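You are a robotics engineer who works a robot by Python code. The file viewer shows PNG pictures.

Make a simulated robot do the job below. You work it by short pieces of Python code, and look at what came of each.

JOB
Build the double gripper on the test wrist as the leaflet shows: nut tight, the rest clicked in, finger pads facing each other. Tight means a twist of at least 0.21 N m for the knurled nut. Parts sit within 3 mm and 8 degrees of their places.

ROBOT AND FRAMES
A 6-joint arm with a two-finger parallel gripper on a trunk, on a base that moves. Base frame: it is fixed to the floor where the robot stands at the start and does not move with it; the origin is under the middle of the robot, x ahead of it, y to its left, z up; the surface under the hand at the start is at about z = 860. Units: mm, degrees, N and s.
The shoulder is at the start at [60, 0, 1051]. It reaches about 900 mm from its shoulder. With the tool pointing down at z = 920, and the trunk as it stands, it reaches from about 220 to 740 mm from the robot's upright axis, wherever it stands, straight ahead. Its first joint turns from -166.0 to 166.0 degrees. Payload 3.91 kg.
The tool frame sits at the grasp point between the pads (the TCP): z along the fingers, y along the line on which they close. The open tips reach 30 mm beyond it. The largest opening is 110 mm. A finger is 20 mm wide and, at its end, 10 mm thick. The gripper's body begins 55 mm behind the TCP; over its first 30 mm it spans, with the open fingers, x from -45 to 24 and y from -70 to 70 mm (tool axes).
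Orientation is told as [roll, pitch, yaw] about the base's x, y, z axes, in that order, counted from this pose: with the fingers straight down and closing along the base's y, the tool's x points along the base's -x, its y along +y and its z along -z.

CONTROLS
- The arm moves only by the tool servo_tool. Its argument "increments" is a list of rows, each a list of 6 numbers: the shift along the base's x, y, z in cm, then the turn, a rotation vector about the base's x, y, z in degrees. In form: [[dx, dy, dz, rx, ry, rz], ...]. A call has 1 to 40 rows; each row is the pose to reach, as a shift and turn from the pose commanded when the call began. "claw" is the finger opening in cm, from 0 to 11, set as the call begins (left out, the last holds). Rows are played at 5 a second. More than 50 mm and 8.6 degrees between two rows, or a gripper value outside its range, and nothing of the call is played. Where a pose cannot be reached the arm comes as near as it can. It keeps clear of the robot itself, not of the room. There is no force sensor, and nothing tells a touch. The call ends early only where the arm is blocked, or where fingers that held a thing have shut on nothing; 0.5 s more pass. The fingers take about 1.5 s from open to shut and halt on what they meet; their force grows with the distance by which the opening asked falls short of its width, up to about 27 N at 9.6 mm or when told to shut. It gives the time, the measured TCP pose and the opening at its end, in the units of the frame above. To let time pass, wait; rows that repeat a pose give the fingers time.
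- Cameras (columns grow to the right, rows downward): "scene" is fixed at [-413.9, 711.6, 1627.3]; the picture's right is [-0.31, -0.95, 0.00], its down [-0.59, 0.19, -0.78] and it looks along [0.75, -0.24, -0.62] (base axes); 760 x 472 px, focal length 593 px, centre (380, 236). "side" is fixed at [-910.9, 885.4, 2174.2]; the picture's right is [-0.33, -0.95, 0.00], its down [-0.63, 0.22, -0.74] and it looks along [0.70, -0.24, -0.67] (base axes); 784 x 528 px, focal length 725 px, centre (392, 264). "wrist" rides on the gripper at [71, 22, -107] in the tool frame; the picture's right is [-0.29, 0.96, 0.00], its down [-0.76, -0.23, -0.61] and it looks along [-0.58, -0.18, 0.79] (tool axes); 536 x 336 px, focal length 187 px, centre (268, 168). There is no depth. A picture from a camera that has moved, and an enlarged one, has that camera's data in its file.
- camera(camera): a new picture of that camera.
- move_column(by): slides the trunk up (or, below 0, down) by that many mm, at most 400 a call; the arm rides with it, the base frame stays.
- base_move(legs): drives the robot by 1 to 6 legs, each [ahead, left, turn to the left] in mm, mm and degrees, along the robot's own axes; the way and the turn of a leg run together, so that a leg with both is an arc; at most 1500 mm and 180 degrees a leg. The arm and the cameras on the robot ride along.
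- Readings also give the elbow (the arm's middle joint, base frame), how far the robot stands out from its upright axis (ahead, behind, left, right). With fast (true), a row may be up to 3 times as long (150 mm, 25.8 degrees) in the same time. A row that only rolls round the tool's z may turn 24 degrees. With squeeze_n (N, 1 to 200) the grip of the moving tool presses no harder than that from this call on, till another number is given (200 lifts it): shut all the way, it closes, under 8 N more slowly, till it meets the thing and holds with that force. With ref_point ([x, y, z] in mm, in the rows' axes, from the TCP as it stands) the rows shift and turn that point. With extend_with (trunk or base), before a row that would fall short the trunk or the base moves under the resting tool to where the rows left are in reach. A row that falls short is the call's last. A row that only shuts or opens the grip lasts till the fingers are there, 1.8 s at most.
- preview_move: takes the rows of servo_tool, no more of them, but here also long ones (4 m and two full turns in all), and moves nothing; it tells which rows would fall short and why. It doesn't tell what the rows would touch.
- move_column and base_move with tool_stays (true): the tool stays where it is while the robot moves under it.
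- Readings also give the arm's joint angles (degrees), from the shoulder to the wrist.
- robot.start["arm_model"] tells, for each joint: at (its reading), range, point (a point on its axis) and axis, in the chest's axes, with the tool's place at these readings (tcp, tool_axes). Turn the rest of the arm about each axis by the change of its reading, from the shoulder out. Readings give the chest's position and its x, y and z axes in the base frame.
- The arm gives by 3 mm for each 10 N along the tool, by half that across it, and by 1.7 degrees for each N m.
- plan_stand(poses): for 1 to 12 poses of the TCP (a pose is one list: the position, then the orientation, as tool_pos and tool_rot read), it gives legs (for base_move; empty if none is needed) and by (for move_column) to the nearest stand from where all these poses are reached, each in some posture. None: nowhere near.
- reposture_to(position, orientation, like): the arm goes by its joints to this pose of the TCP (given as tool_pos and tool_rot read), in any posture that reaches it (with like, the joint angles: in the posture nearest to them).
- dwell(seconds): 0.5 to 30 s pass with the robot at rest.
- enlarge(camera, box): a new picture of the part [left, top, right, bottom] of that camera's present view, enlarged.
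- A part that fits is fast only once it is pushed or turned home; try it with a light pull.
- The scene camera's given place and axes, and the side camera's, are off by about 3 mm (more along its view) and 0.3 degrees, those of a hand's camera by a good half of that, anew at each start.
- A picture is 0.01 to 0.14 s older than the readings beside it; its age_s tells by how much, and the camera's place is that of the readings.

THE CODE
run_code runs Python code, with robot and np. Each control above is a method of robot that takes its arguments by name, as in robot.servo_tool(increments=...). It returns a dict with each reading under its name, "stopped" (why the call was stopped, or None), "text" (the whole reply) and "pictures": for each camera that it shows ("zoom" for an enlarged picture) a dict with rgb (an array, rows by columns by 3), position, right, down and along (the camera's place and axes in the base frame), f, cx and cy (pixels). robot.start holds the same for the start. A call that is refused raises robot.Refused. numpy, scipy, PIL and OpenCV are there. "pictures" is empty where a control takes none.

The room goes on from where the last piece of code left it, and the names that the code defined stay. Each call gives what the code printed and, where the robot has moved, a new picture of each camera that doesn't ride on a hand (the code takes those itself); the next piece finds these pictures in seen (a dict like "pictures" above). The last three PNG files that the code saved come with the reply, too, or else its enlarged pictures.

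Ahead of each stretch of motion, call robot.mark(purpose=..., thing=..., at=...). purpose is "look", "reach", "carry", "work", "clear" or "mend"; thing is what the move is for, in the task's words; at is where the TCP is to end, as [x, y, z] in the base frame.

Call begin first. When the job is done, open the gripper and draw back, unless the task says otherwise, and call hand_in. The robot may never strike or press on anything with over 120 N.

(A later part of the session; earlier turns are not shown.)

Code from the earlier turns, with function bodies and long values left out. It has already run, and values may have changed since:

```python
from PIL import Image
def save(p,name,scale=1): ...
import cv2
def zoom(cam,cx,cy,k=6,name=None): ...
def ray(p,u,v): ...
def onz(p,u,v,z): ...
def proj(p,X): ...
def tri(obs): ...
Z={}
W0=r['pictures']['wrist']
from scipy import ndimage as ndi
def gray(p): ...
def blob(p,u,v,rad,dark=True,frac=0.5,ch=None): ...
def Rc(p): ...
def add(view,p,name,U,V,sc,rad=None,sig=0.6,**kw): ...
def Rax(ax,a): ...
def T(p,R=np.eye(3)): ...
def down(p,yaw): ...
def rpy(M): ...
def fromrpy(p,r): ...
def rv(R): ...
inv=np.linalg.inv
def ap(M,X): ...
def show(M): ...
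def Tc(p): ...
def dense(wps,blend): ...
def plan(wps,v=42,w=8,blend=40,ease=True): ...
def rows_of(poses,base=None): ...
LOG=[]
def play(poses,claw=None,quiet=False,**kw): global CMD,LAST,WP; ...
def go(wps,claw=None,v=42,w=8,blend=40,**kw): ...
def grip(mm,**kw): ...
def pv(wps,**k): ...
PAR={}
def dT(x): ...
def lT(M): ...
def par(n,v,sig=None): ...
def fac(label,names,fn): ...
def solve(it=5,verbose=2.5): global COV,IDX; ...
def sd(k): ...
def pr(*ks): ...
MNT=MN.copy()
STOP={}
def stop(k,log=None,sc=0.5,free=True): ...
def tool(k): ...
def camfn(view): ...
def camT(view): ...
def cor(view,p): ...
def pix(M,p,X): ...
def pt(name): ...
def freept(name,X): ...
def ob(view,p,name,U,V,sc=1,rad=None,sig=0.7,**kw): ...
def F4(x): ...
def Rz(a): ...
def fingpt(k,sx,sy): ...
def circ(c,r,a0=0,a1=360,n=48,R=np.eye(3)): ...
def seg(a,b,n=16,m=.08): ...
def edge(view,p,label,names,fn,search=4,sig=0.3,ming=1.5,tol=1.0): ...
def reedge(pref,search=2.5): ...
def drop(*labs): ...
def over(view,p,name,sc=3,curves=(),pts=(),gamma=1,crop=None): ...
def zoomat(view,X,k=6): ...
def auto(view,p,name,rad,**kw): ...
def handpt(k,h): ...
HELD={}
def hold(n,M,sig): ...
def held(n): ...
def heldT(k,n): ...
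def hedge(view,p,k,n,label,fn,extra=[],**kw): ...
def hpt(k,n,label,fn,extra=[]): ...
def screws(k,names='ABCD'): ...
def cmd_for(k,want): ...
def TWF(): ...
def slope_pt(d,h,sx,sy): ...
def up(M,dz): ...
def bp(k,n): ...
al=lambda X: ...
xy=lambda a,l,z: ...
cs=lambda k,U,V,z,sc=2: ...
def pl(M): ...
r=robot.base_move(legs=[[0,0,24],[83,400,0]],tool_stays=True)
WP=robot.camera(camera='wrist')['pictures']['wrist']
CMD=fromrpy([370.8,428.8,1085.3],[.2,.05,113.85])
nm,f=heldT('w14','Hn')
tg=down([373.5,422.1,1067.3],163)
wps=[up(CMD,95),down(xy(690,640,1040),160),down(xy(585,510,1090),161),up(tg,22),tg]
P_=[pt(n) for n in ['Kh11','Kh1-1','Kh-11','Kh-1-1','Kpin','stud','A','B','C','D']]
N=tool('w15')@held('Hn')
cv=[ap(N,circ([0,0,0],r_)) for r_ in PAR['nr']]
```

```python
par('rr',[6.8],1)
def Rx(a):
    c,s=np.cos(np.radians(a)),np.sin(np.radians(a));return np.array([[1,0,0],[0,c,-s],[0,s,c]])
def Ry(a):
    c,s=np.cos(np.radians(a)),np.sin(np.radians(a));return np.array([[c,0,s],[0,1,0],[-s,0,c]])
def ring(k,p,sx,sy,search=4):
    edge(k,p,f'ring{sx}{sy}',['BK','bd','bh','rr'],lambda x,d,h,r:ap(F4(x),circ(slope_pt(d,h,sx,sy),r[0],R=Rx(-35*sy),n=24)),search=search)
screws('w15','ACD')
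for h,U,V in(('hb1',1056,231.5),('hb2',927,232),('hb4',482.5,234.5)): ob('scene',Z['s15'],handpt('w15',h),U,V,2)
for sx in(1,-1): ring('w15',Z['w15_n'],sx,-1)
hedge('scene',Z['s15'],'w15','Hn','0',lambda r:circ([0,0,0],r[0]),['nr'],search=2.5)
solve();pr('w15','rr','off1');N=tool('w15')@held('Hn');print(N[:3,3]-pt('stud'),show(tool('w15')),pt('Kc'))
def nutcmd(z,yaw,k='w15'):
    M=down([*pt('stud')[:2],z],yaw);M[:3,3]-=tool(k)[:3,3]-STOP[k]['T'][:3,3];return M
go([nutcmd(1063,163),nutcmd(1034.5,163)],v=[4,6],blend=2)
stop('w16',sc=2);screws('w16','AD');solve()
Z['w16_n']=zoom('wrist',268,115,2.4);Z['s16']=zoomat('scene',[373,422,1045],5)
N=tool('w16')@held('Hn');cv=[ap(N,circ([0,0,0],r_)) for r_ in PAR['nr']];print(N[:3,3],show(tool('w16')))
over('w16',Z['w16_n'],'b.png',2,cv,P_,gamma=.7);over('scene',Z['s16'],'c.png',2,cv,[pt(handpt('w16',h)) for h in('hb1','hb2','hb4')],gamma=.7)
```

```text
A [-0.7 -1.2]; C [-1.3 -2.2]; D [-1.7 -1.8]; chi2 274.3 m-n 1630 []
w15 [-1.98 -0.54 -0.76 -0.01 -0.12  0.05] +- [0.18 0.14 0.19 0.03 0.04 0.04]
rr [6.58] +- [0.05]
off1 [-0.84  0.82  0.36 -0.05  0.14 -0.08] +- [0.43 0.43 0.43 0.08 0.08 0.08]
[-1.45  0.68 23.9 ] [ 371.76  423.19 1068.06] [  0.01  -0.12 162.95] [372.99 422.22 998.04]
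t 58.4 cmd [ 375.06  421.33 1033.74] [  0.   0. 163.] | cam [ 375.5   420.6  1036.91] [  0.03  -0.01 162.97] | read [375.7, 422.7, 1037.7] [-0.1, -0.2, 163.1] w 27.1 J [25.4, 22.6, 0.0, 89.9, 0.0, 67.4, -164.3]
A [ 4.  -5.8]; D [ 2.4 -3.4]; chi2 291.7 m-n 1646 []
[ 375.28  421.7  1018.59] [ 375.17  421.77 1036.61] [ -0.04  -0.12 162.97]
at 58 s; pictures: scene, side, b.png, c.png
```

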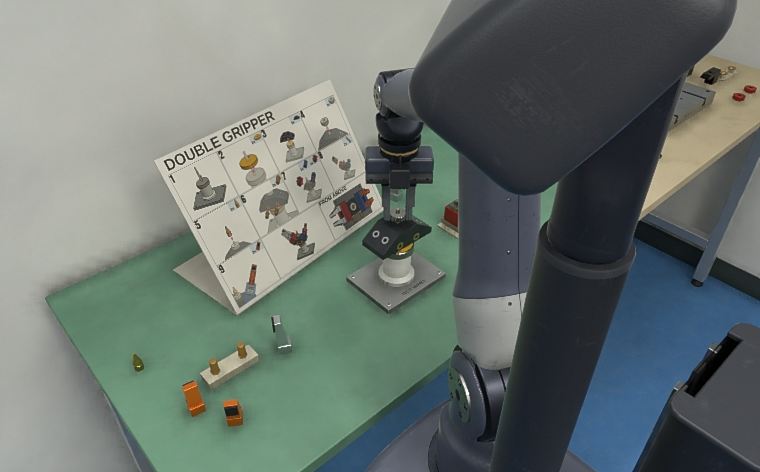

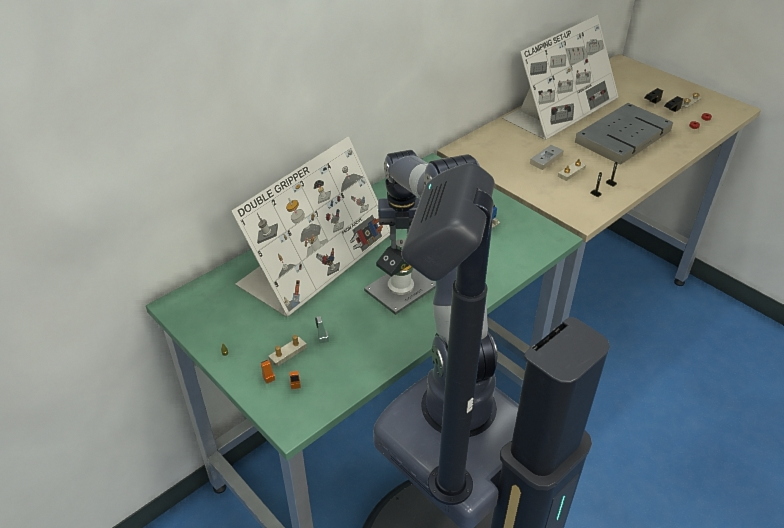

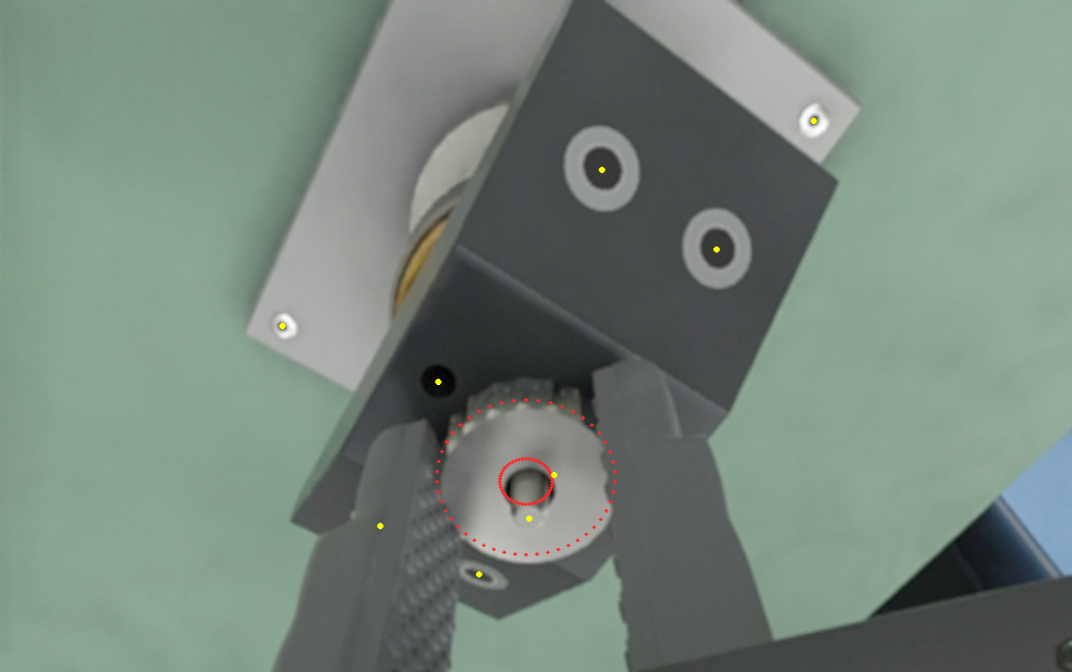

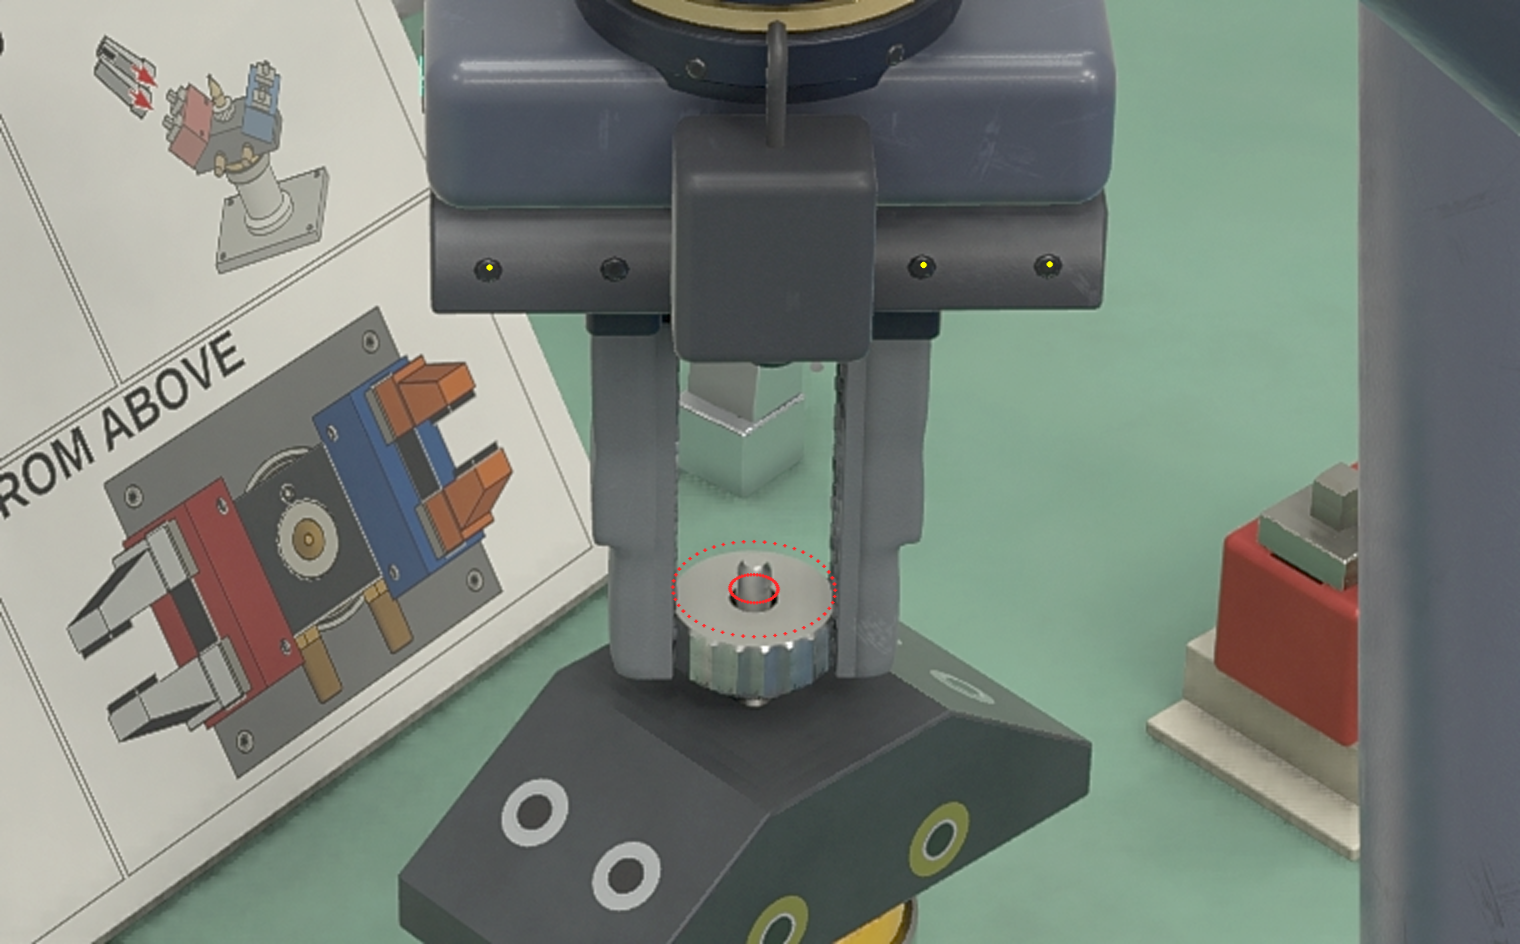

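```python
for h,U,V in(('hb1',1048.5,265.5),('hb2',922,266.5),('hb4',488,269)): ob('scene',Z['s16'],handpt('w16',h),U,V,2)
for sx in(1,-1): ring('w16',Z['w16_n'],sx,-1)
screws('w16','C')
Z['w16_n5']=zoom('wrist',266,146,5)
par('N16',[*pt('stud')[:2],1018.6,0,0],[2,2,2,3,3])
for s in(6,2.5):
    edge('w16',Z['w16_n5'],'n1',['N16','nr'],lambda x,r:circ(x[:3],r[1],R=Rx(x[3])@Ry(x[4])),search=s)
    edge('scene',Z['s16'],'n16',['N16','nr'],lambda x,r:circ(x[:3],r[1],R=Rx(x[3])@Ry(x[4])),search=min(s,3))
    solve()
pr('N16','w16');print(show(tool('w16')),pt('stud'),ap(inv(tool('w16')),PAR['N16'][:3]))
for k in STOP: print(k,(tool(k)[:3,3]-STOP[k]['T'][:3,3]).round(2),rv(tool(k)[:3,:3]@STOP[k]['T'][:3,:3].T).round(2),STOP[k]['J'])
over('w16',Z['w16_n5'],'a.png',2)
```

```text
C [ 0.5 -0.2]; chi2 307.7 m-n 1782 []
chi2 300.1 m-n 1776 []
N16 [ 373.37  422.47 1018.03    0.22    0.02] +- [0.15 0.14 0.32 0.38 0.31]
w16 [-0.1  -0.61 -2.73  0.01 -0.1   0.04] +- [0.16 0.13 0.18 0.03 0.04 0.04]
[ 375.15  421.94 1036.47] [ -0.01  -0.1  162.96] [ 373.34  422.42 1026.24] [-1.82  0.02 18.44]
w0 [0.07 0.19 0.98] [-0.07  0.01 -0.04] [-46.5, 11.1, 0.0, 73.4, 0.0, 95.5, 46.5]
w1 [ 0.77 -1.22  1.61] [-0.03 -0.04 -0.14] [-14.5, 26.8, 0.0, 95.9, 0.0, 57.2, 5.7]
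w2 [ 0.81 -0.74  3.01] [-0.1  0.1 -0.1] [-15.3, 36.3, 0.0, 99.8, -0.1, 44.0, 6.6]
w3 [-0.59 -0.15  2.14] [-0.01 -0.04 -0.01] [-53.6, 37.2, 0.0, 62.1, 0.0, 80.5, 53.8]
w4 [-1.   -0.45  1.68] [ 0.1  -0.24 -0.02] [-53.5, 40.4, 0.0, 67.8, 0.0, 71.7, 53.8]
w5 [-0.47 -0.47  2.71] [ 0.09 -0.14 -0.01] [-53.4, 42.3, 0.0, 69.2, 0.0, 68.4, 53.7]
w6 [-0.76 -1.16  2.85] [-0.04 -0.16 -0.04] [-81.8, 59.4, 0.0, 40.5, -0.2, 80.1, -32.2]
w7 [-0.01 -0.28  1.49] [-0.08 -0.04 -0.07] [-81.6, 64.6, 0.0, 43.4, 0.1, 72.0, -32.5]
w8 [ 0.23 -0.6   1.89] [-0.14  0.25  0.02] [-53.2, 37.4, 0.0, 61.0, 0.1, 81.8, -60.8]
w9 [-0.18 -0.51  1.34] [ 0.07 -0.01 -0.03] [-53.6, 40.3, 0.0, 67.6, -0.2, 71.7, -60.4]
w10 [-0.07 -0.74  5.93] [0.08 0.01 0.05] [-53.5, 41.4, 0.0, 68.5, 0.0, 69.9, -60.6]
w11 [ 0.37 -0.84  1.83] [ 0.   -0.    0.04] [-53.4, 36.8, 0.0, 59.8, 0.0, 83.3, -60.7]
w12 [-0.27  0.29  0.51] [-0.02  0.05  0.  ] [24.3, 18.9, 0.0, 85.6, -0.2, 75.6, -114.1]
w13 [-0.61  0.87  0.37] [ 0.    0.13 -0.11] [-21.4, 69.0, 0.0, 25.8, 0.1, 85.2, -114.4]
w14 [-0.66  1.17  0.01] [-0.19  0.27 -0.17] [-21.3, 72.3, 0.0, 28.3, 0.0, 79.7, -114.4]
w15 [-1.72  1.08  0.85] [ 0.03  0.12 -0.04] [25.2, 20.0, 0.0, 87.4, 0.0, 72.6, -164.1]
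w16 [0.09 0.61 2.73] [ 0.04  0.09 -0.04] [25.4, 22.6, 0.0, 89.9, 0.0, 67.4, -164.3]
at 58 s; pictures: a.png
```

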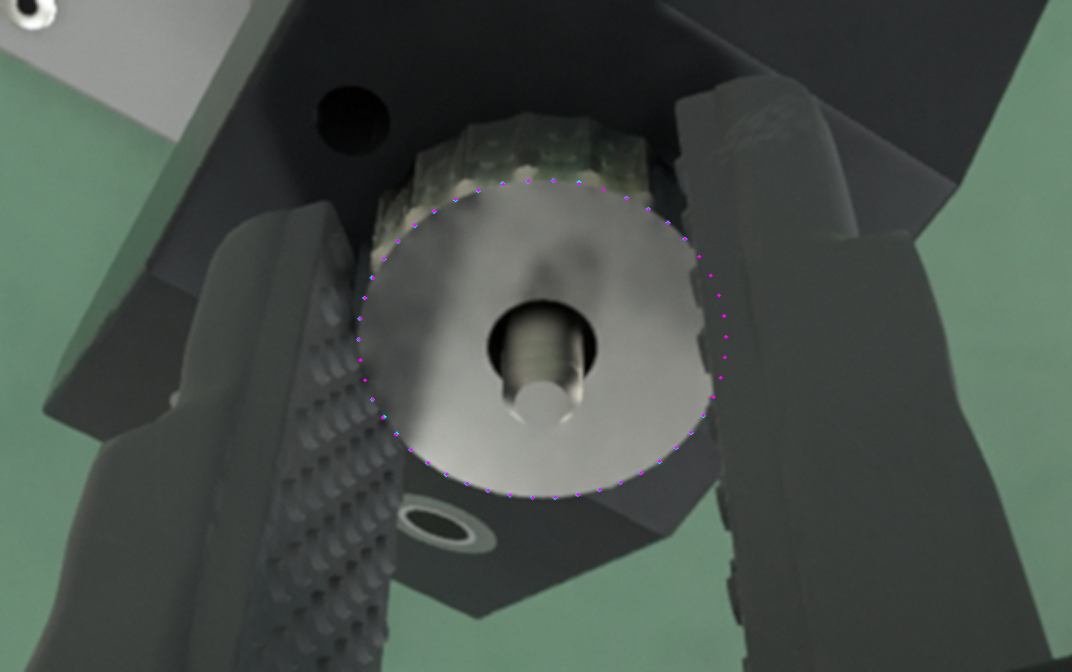

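```python
def turn(ang,c,dz=0,step=20,claw=None,lead=0,shift=(0,0),**kw):
    """turn about the vertical through c by ang degrees, sinking by dz"""
    global CMD,LAST,WP
    n=1
    while True:
        k=np.arange(n);sp=np.minimum(np.minimum((k+1)/2.,(n-k)/2.),1)
        if sp.sum()*step>=abs(ang):break
        n+=1
    q=np.r_[np.zeros(lead),np.cumsum(sp)/sp.sum()];rows=[]
    for u in q:
        M=T([c[0]+shift[0]*u,c[1]+shift[1]*u,dz*u])@T([0,0,0],Rz(ang*u))@T([-c[0],-c[1],0])@CMD
        rows.append([float(v) for v in np.r_[(M[:3,3]-CMD[:3,3])/10,0,0,ang*u]])
    a=dict(increments=rows,**kw)
    if claw is not None:a['claw']=claw/10
    LAST=robot.servo_tool(**a);CMD=M
    if LAST['stopped']:print('STOPPED',LAST['text'])
    WP=robot.camera(camera='wrist')['pictures']['wrist']
    LOG.append((CMD.copy(),Tc(WP),fromrpy(LAST['tool_pos'],LAST['tool_rot']),LAST['gripper_width'],LAST['joint angles']))
    print('t',LAST['time_s'],'cmd',show(CMD),'| cam',show(Tc(WP)@inv(MNT)),'| read',LAST['tool_pos'],LAST['tool_rot'],'w',LAST['gripper_width'],'J',LAST['joint angles'])
robot.mark(purpose='work',thing='knurled nut',at=[373,422,1031])
c=ap(CMD,[-1.82,.02,0])
try: turn(-163,c,-.3)
except robot.Refused as e:
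    print('refused',e);turn(-163,c,-.3,step=8.4)
stop('w17',sc=2);screws('w17','ABC');solve()
Z['w17_n']=zoom('wrist',268,115,2.4);Z['w17_n5']=zoom('wrist',266,146,5);Z['s17']=zoomat('scene',[373,422,1045],5)
print(show(tool('w17')))
cv=[circ(PAR['N16'][:3],r_) for r_ in PAR['nr']]
over('w17',Z['w17_n5'],'b.png',2,cv,P_,gamma=.7);over('scene',Z['s17'],'c.png',2,cv,[pt(handpt('w17',h)) for h in('hs1','hs2','hs3','hs4')],gamma=.7)
```

```text
t 60.9 cmd [ 371.5   421.83 1033.44] [0. 0. 0.] | cam [ 373.25  422.88 1035.22] [ 0.11 -0.13  0.29] | read [372.4, 421.9, 1035.8] [0.0, -0.1, 0.3] w 27.0 J [25.3, 22.1, 0.0, 90.8, 0.0, 67.0, -1.5]
A [-16.5  16.6]; B [-2.3 -1.8]; C [-1.2 -6.2]; chi2 1713.7 m-n 1794 [('w17 cam', array([ 0.4, -2.5, -1.5,  1.2,  2.4, -7.9])), ('w17 read', array([ 0.8,  3.6,  1.2,  1.9,  1.6, -7.3])), ('w17 cmd', array([ 0.5,  0.7,  0.5, -0.4, -0.2,  2.7])), ('w17:A', array([ 14.7, -20.3])), ('w17:B', array([-0.2, 19.2])), ('w17:C', array([-14. ,  -3.8]))]
[ 371.92  424.06 1035.08] [-0.19  0.06  1.03]
at 61 s; pictures: scene, side, b.png, c.png
```

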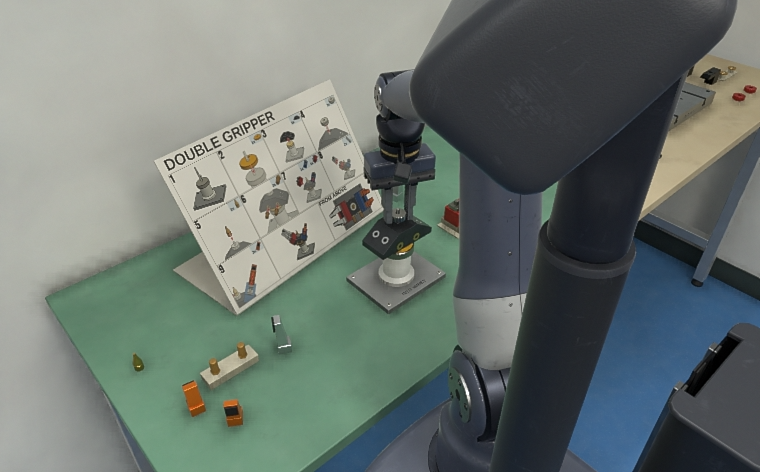

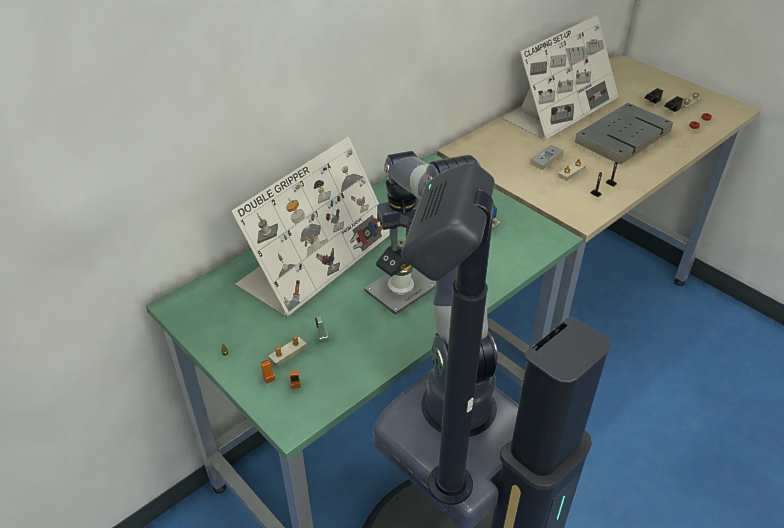

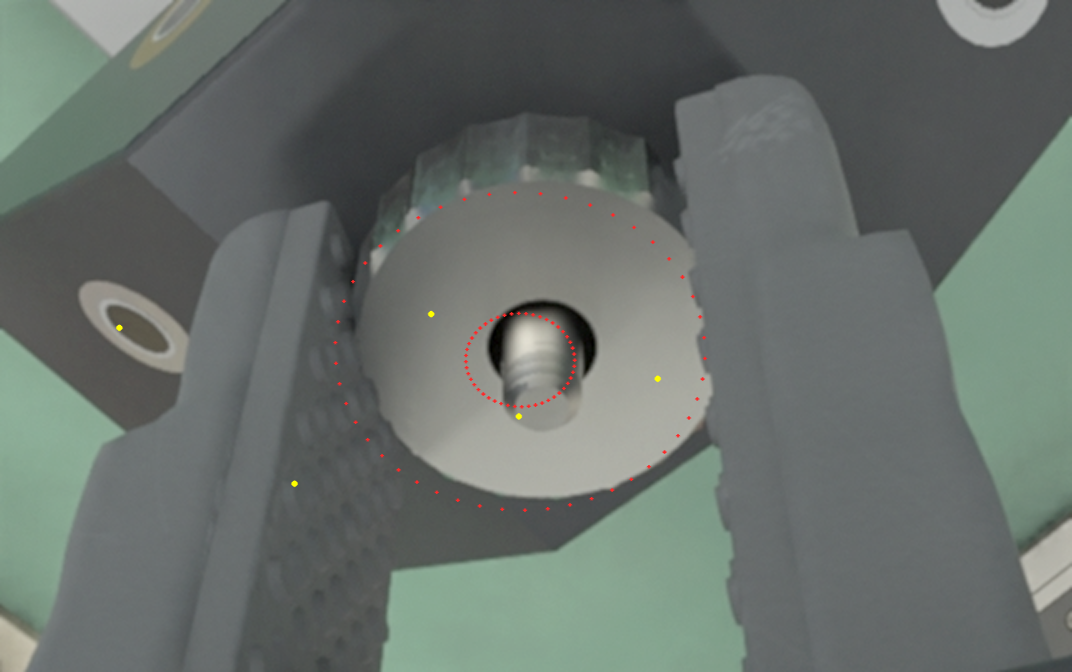

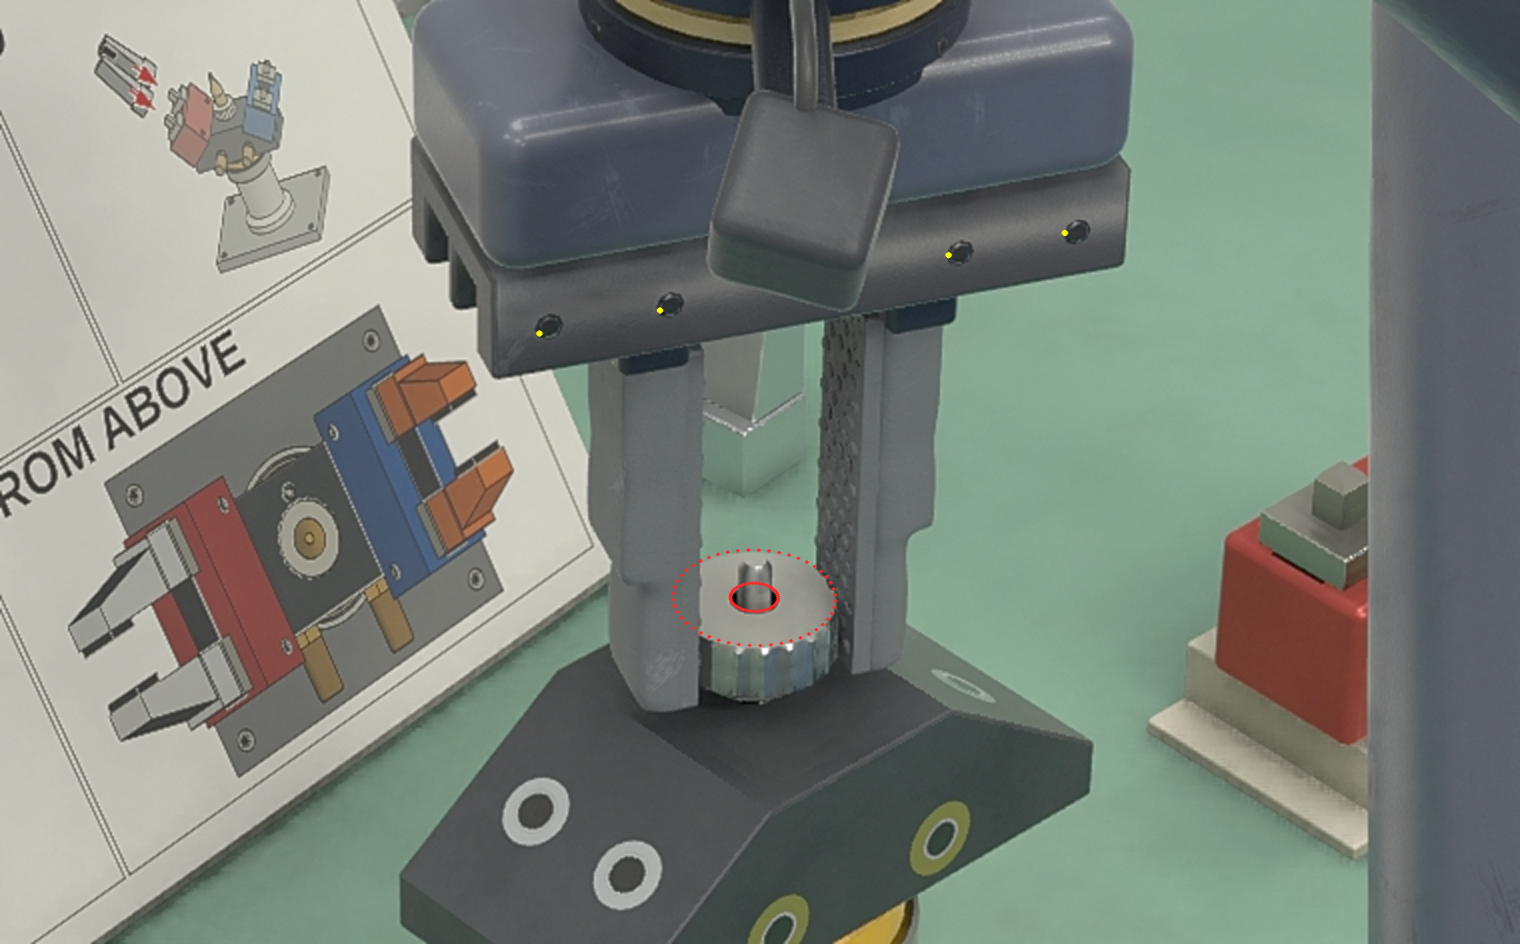

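```python
drop('w17:A')
def screws(k,names='ABCD'):
    for n in names:
        u=pix(camT(k),W0,pt(n))
        if not(4<u[0]<532 and 4<u[1]<332):continue
        p=zoomat(k,pt(n),6);Z[k+n]=p
        M=camT(k);d=(pt(n)-M[:3,3])@M[:3,2];u=pix(M,p,pt(n));rad=3.3*p['f']/d
        g=ndi.gaussian_filter(gray(p),rad/4)-ndi.gaussian_filter(gray(p),rad/1.8);R=int(rad*1.2);x0,y0=max(int(u[0])-R,0),max(int(u[1])-R,0)
        c=g[y0:y0+2*R,x0:x0+2*R];iy,ix=np.unravel_index(c.argmin(),c.shape)
        if c.min()>-25: print(n,'hidden',round(c.min()),end='; ');continue
        u2=blob(p,x0+ix+.5,y0+iy+.5,rad,frac=.35)
        a=np.linspace(0,6.28,16);ringv=ndi.map_coordinates(gray(p),[u2[1]+.85*rad*np.sin(a),u2[0]+.85*rad*np.cos(a)],order=1)
        if ringv.min()<gray(p)[int(u2[1]),int(u2[0])]+35: print(n,'part hidden',end='; ');continue
        ob(k,p,n,*u2,1,rad,frac=.35);print(n,(u2-u).round(1),end='; ')
for h,U,V in(('hs1',549.5,326),('hs2',670.5,304),('hs3',960,252),('hs4',1077,231)): ob('scene',Z['s17'],handpt('w17',h),U,V,2)
solve()
def nutz(k,ps,z0):
    par('N'+k,[z0],3)
    for s in(4,2):
        for v,p in ps:
            edge(v,p,'n'+k,['TW','N'+k,'nr'],lambda x,z,r:circ([x[0],x[1],z[0]],r[1]),search=s)
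        solve(2)
    print('nut top',PAR['N'+k],'gap',PAR['N'+k]-15-pt('Kc')[2],'tool',show(tool(k)))
nutz('w17',[('w17',Z['w17_n5']),('scene',Z['s17'])],1017.5);pr('N16')
turn(-165,c,-.6)
stop('w18',sc=2);screws('w18');solve(2)
Z['w18_n5']=zoom('wrist',266,146,5);Z['s18']=zoomat('scene',[373,422,1030],6)
nutz('w18',[('w18',Z['w18_n5']),('scene',Z['s18'])],1016.9)
over('w18',Z['w18_n5'],'b.png',2,[],P_,gamma=.7);over('scene',Z['s18'],'c.png',2,gamma=.7,crop=[400,200,1120,800])
```

```text
chi2 311.8 m-n 1800 []
chi2 335.7 m-n 1856 []
chi2 325.3 m-n 1870 []
nut top [1017.57] gap [4.41] tool [ 371.83  422.27 1035.68] [ 0.01 -0.11  0.26]
N16 [ 373.52  422.42 1018.04    0.25    0.05] +- [0.15 0.13 0.32 0.38 0.31]
t 63.4 cmd [ 375.07  422.34 1032.84] [   0.    0. -165.] | cam [ 375.03  422.31 1035.2 ] [   0.08   -0.18 -164.66] | read [374.7, 421.8, 1035.2] [-0.1, -0.1, -164.7] w 27.0 J [25.2, 22.7, 0.0, 89.9, 0.0, 67.4, 163.6]
A [ 4.5 -7.1]; B hidden -3; C hidden 0; D [ 3.9 -0.8]; chi2 333.9 m-n 1886 []
chi2 340.7 m-n 1945 []
chi2 341.2 m-n 1954 []
nut top [1017.04] gap [3.86] tool [ 375.01  422.81 1035.16] [  -0.03   -0.11 -164.63]
at 63 s; pictures: scene, side, b.png, c.png
```

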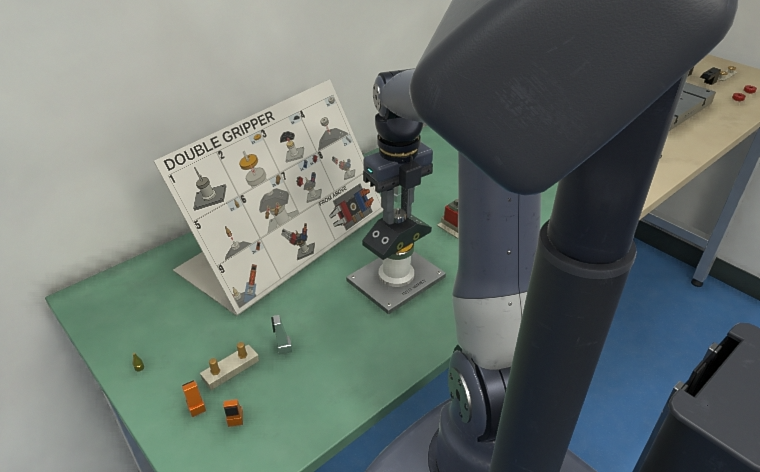

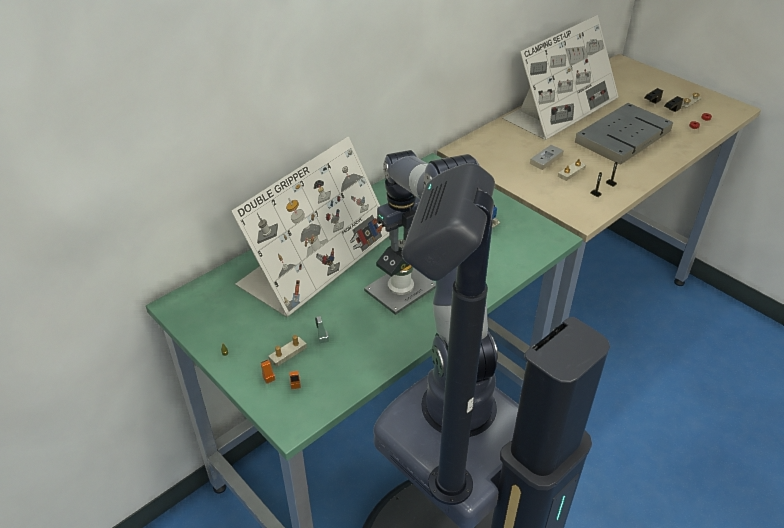

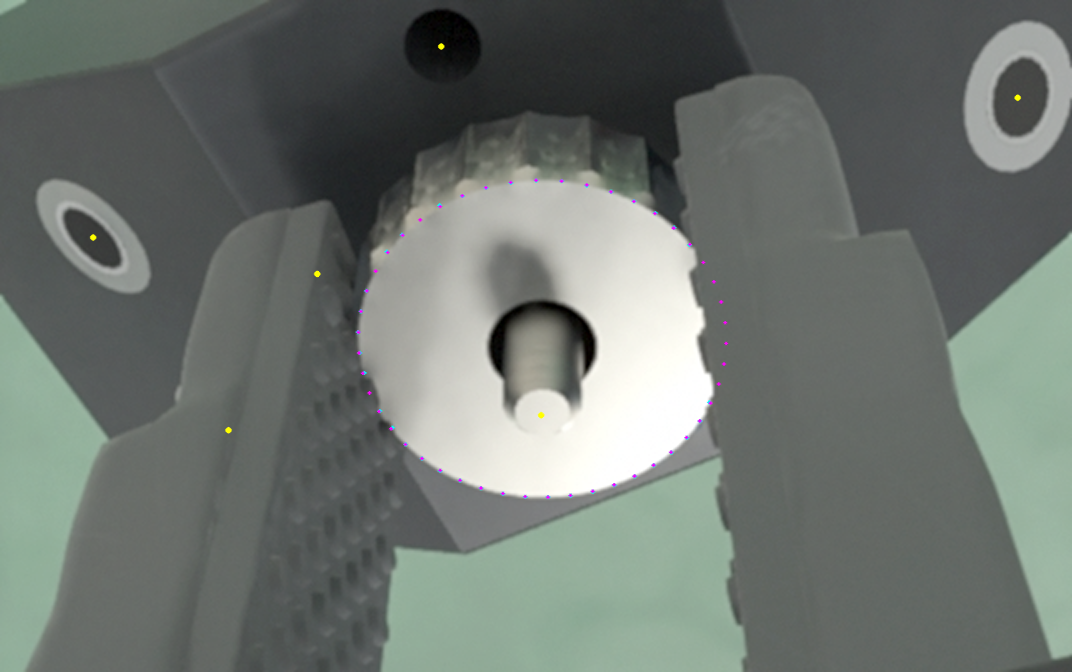

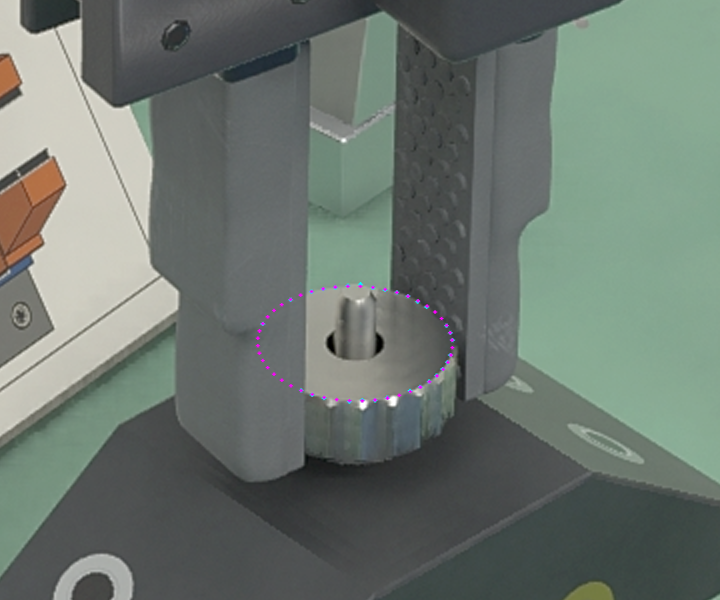

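```python
def regrip(z,ang=330,cxy=None):
    sh=(0,0) if cxy is None else np.array(cxy)-CMD[:2,3]
    turn(ang,CMD[:3,3].copy(),z-CMD[2,3],step=23,claw=42,lead=2,shift=sh)
    grip(0)
regrip(1034.7,330,c[:2])
Z['w19_a']=zoom('wrist',266,146,5)
turn(-330,CMD[:3,3].copy(),-1.3,step=23)
Z['w19_b']=zoom('wrist',266,146,5)
regrip(1033.5)
Z['w20_a']=zoom('wrist',266,146,5)
turn(-330,CMD[:3,3].copy(),-1.3,step=23)
stop('w20',sc=2);screws('w20','AD');solve(2)
Z['w20_n5']=zoom('wrist',266,146,5);Z['s20']=zoomat('scene',[373,422,1030],6)
nutz('w20',[('w20',Z['w20_n5']),('scene',Z['s20'])],1014.8)
def tile(ps,name,cols=2,sc=1.4,gamma=.7):
    ims=[cv2.resize((255*(np.asarray(p['rgb'])/255.)**gamma).astype('uint8'),None,fx=sc,fy=sc,interpolation=cv2.INTER_CUBIC) for p in ps]
    while len(ims)%cols:ims.append(ims[0]*0)
    Image.fromarray(np.vstack([np.hstack(ims[i:i+cols]) for i in range(0,len(ims),cols)])).save(name)
tile([Z['w19_a'],Z['w19_b'],Z['w20_a'],Z['w20_n5']],'a.png')
```

```text
t 67.6 cmd [ 373.32  421.85 1034.7 ] [  0.   0. 165.] | cam [ 374.03  420.88 1035.45] [ -0.11  -0.25 165.25] | read [374.0, 421.6, 1036.1] [-0.1, -0.2, 165.3] w 42.1 J [25.5, 22.5, 0.0, 90.2, 0.2, 67.5, -166.8]
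t 68.4 cmd [ 373.32  421.85 1034.7 ] [  0.   0. 165.] | cam [ 372.71  421.55 1034.64] [ -0.05   0.15 165.28] | read [372.9, 422.3, 1035.9] [-0.1, 0.0, 165.1] w 28.8 J [25.4, 22.3, 0.0, 90.4, 0.1, 67.1, -166.5]
t 72.1 cmd [ 373.32  421.85 1033.4 ] [   0.    0. -165.] | cam [ 373.97  422.24 1034.25] [   0.01   -0.05 -165.46] | read [373.3, 422.4, 1034.3] [0.0, -0.1, -165.4] w 28.8 J [25.3, 22.5, 0.0, 90.4, 0.0, 67.2, 164.2]
t 76.4 cmd [ 373.32  421.85 1033.5 ] [  0.   0. 165.] | cam [ 372.78  421.33 1034.37] [  0.18  -0.11 165.22] | read [371.9, 423.5, 1035.6] [0.1, -0.1, 165.2] w 41.7 J [25.3, 22.4, 0.0, 90.5, 0.0, 67.3, -166.4]
t 76.9 cmd [ 373.32  421.85 1033.5 ] [  0.   0. 165.] | cam [ 373.49  422.52 1035.14] [  0.25  -0.11 165.29] | read [372.4, 423.1, 1035.2] [0.2, -0.1, 165.3] w 28.7 J [25.1, 22.4, 0.0, 90.3, -0.1, 67.4, -166.3]
t 80.5 cmd [ 373.32  421.85 1032.2 ] [   0.    0. -165.] | cam [ 372.86  423.48 1033.83] [   0.33    0.04 -165.12] | read [371.8, 422.2, 1034.2] [0.2, 0.1, -165.0] w 28.6 J [25.2, 22.4, 0.0, 90.6, -0.3, 66.9, 164.2]
A [-0.6 -7. ]; D [-3.4 -7.9]; chi2 349.4 m-n 1970 []
chi2 362.5 m-n 2038 []
chi2 356.4 m-n 2044 []
nut top [1014.67] gap [1.51] tool [ 371.99  422.2  1034.19] [   0.23    0.01 -165.06]
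at 81 s; pictures: scene, side, a.png
```

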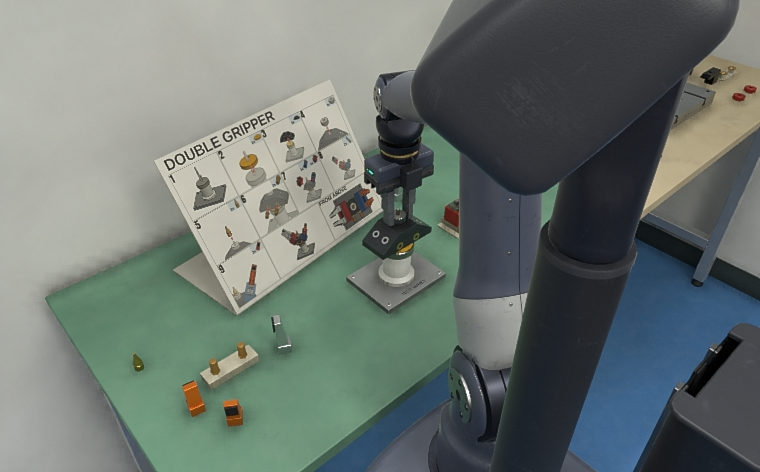

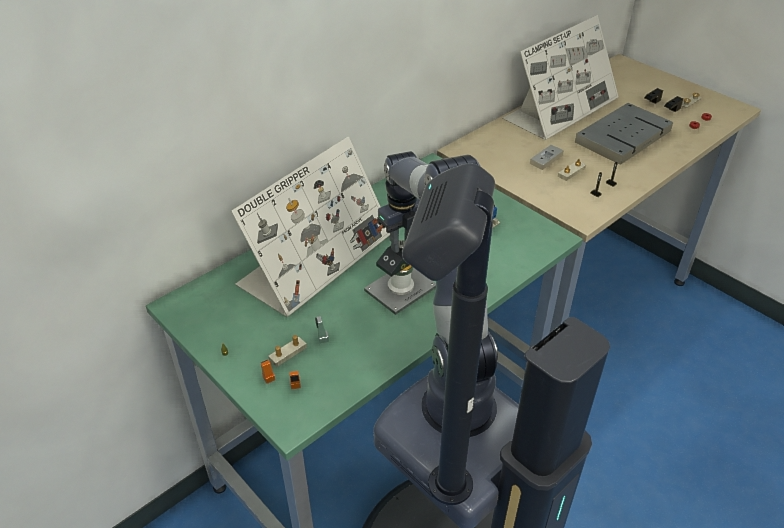

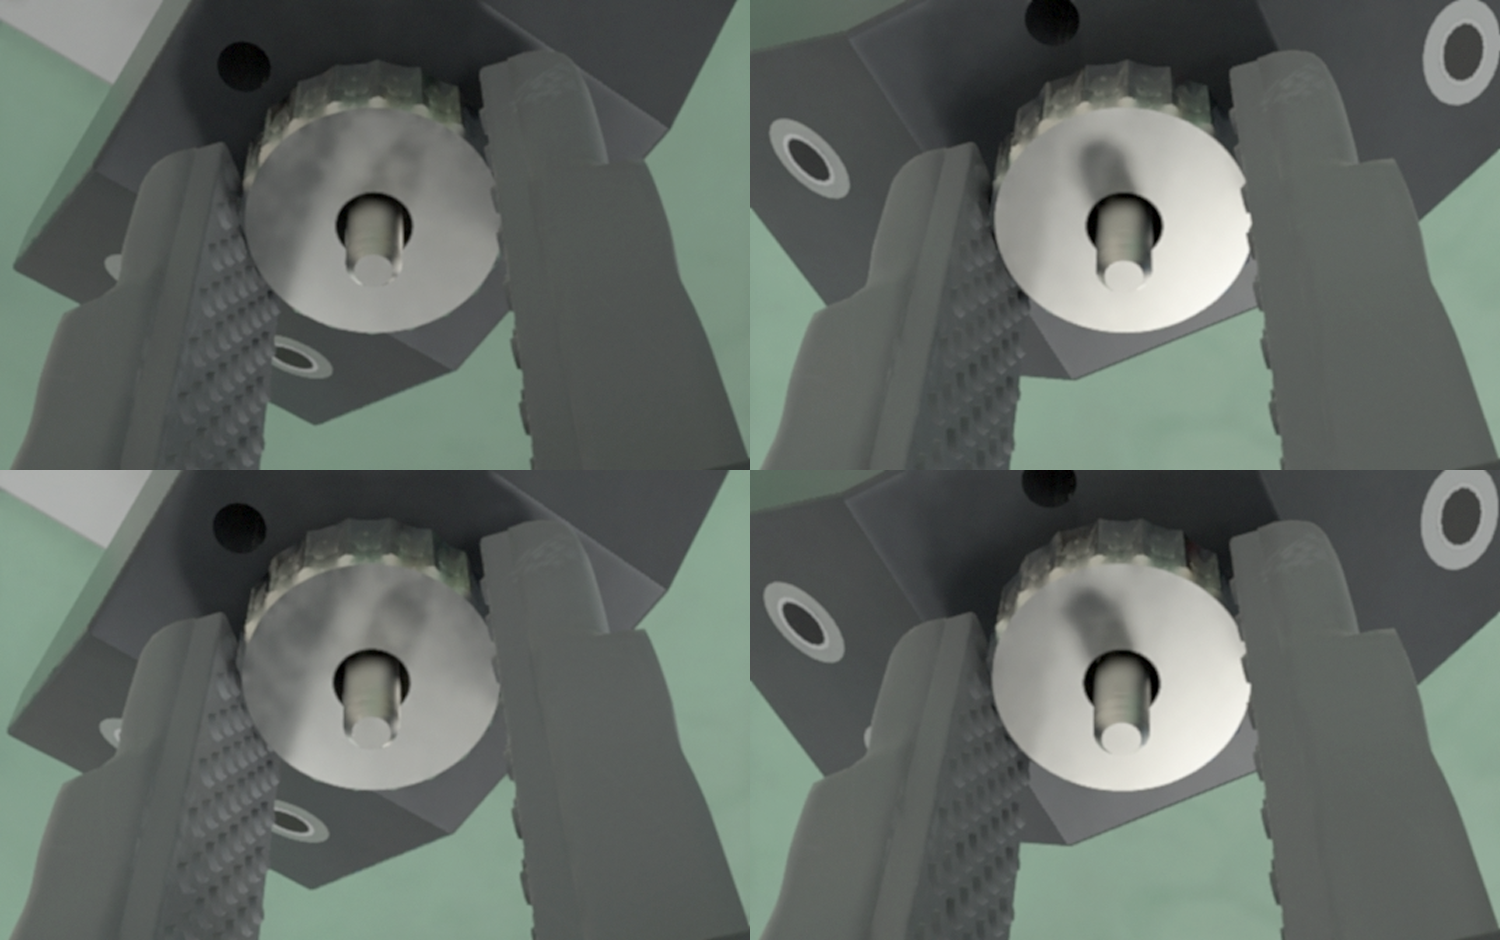

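```python
regrip(1031.6)
Z['w21_a']=zoom('wrist',266,146,5)
turn(-330,CMD[:3,3].copy(),-1.2,step=20)
stop('w21',sc=2);screws('w21','AD');solve(2)
Z['w21_n5']=zoom('wrist',266,146,5);Z['s21']=zoomat('scene',[373,422,1030],6)
nutz('w21',[('w21',Z['w21_n5']),('scene',Z['s21'])],1013.5)
tile([Z['w21_a'],Z['w21_n5']],'a.png')
```

```text
t 84.8 cmd [ 373.32  421.85 1031.6 ] [  0.   0. 165.] | cam [ 373.74  422.13 1031.96] [  0.25   0.04 165.32] | read [374.0, 423.1, 1033.1] [0.4, 0.0, 165.3] w 41.9 J [25.2, 22.6, 0.0, 90.5, -0.3, 66.9, -166.3]
t 85.6 cmd [ 373.32  421.85 1031.6 ] [  0.   0. 165.] | cam [ 373.26  422.88 1033.26] [  0.36  -0.07 165.22] | read [371.9, 423.7, 1034.2] [0.3, -0.2, 165.2] w 27.0 J [25.1, 22.5, 0.0, 90.6, -0.3, 67.0, -166.1]
t 89.6 cmd [ 373.32  421.85 1030.4 ] [   0.    0. -165.] | cam [ 373.24  421.76 1031.95] [   0.22    0.06 -164.96] | read [371.3, 423.9, 1032.6] [0.2, 0.1, -165.0] w 26.9 J [25.2, 22.5, 0.0, 90.8, -0.2, 66.6, 163.9]
A [ 0.9 -7.7]; D [-1.1 -6.8]; chi2 369.8 m-n 2060 [('w21 read', array([ 0.5,  2.8,  0.3,  0.1, -0.6, -0.4]))]
chi2 381.2 m-n 2121 [('w21 read', array([ 0.6,  3. ,  0.3,  0.5, -0.7, -0.4]))]
chi2 374.9 m-n 2126 [('w21 read', array([ 0.6,  3. ,  0.3,  0.5, -0.7, -0.4]))]
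nut top [1013.57] gap [0.41] tool [ 372.09  422.26 1032.43] [   0.15    0.03 -164.96]
at 90 s; pictures: scene, side, a.png
```

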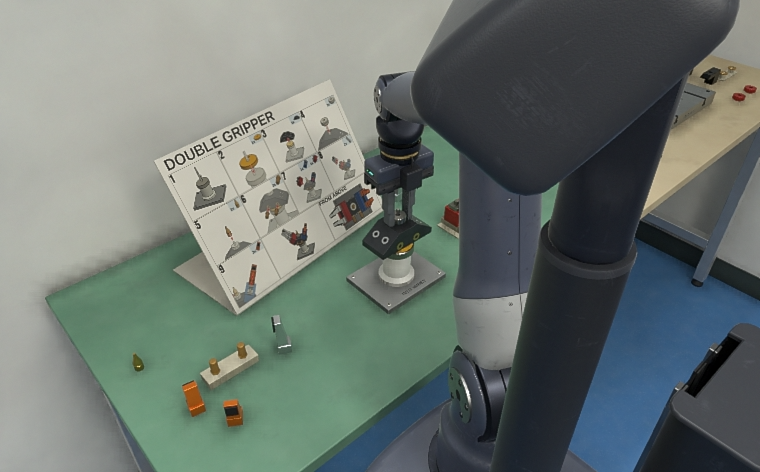

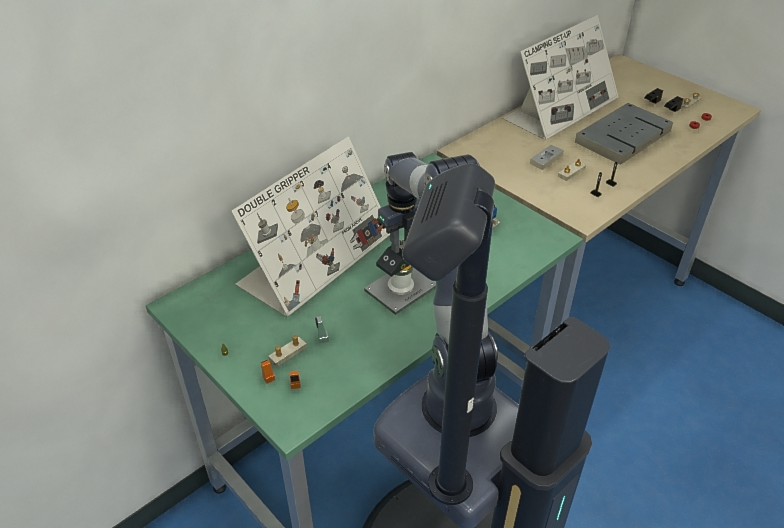

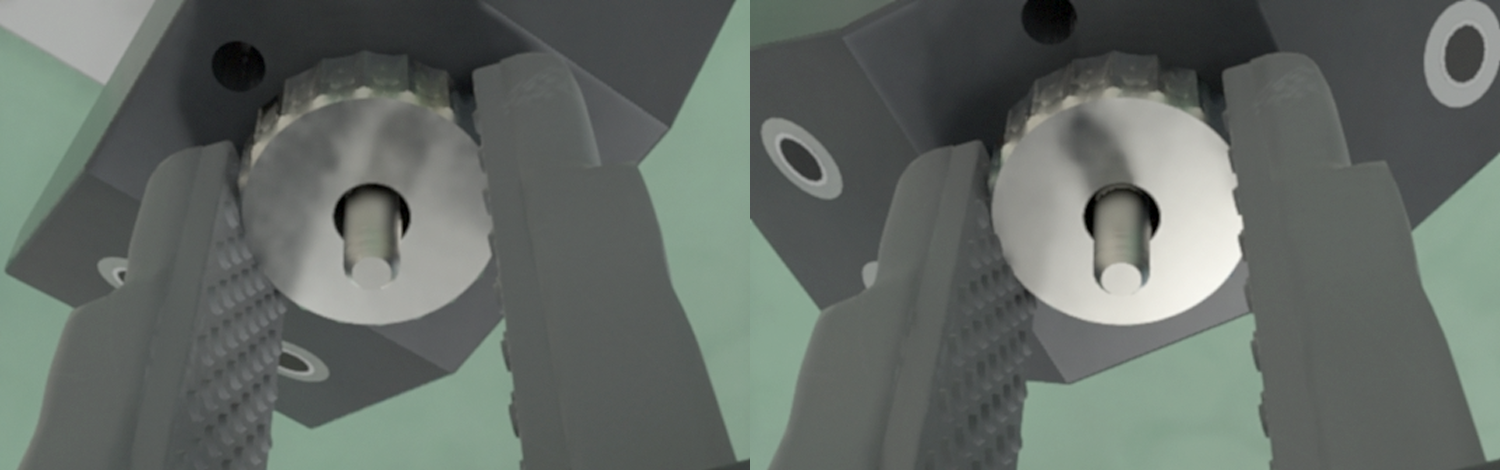

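```python
regrip(1030.3,300)
NS=[zoom('wrist',266,140,6)]
stop('w22',sc=2);screws('w22');solve(2);print(show(tool('w22')))
turn(-135,CMD[:3,3].copy(),-.4,step=14)
NS.append(zoom('wrist',266,140,6))
stop('w23',sc=2);screws('w23');solve(2);Z['s23']=zoomat('scene',[373,422,1030],6)
nutz('w23',[('w23',NS[-1]),('scene',Z['s23'])],1013.2)
tile(NS,'a.png')
```

```text
t 93.6 cmd [ 373.32  421.85 1030.3 ] [  0.   0. 135.] | cam [ 373.43  423.29 1032.13] [  0.41  -0.07 135.36] | read [372.1, 423.4, 1031.2] [0.3, 0.0, 135.3] w 42.0 J [25.2, 22.8, 0.0, 90.6, -0.2, 66.9, -136.3]
t 94.4 cmd [ 373.32  421.85 1030.3 ] [  0.   0. 135.] | cam [ 373.75  423.13 1030.7 ] [  0.27   0.33 135.26] | read [372.4, 423.9, 1030.7] [0.1, 0.3, 135.3] w 28.9 J [25.0, 22.7, 0.0, 90.9, -0.3, 66.3, -136.1]
A part hidden; B hidden -2; C [ 1.4 -2.3]; D [ 2.6 -4.7]; chi2 380.5 m-n 2142 [('w21 read', array([ 0.6,  3. ,  0.3,  0.5, -0.7, -0.4]))]
[ 372.97  423.38 1030.83] [  0.18   0.31 135.24]
t 97.0 cmd [ 373.32  421.85 1029.9 ] [0. 0. 0.] | cam [ 372.83  422.49 1030.64] [-0.09 -0.08  0.45] | read [374.1, 423.2, 1030.5] [-0.1, -0.2, 0.5] w 28.9 J [25.3, 22.7, 0.0, 90.9, -0.1, 66.2, -1.5]
A hidden -21; B [ 0.7 -5. ]; C [-2.8 -7.5]; D hidden 0; chi2 386.5 m-n 2158 [('w21 read', array([ 0.6,  2.9,  0.3,  0.5, -0.7, -0.5]))]
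chi2 395.2 m-n 2228 [('w21 read', array([ 0.6,  2.9,  0.3,  0.5, -0.7, -0.5]))]
chi2 393.4 m-n 2236 [('w21 read', array([ 0.6,  2.9,  0.3,  0.5, -0.7, -0.5]))]
nut top [1013.11] gap [-0.07] tool [ 373.75  422.46 1030.47] [-0.13 -0.18  0.44]
at 97 s; pictures: scene, side, a.png
```

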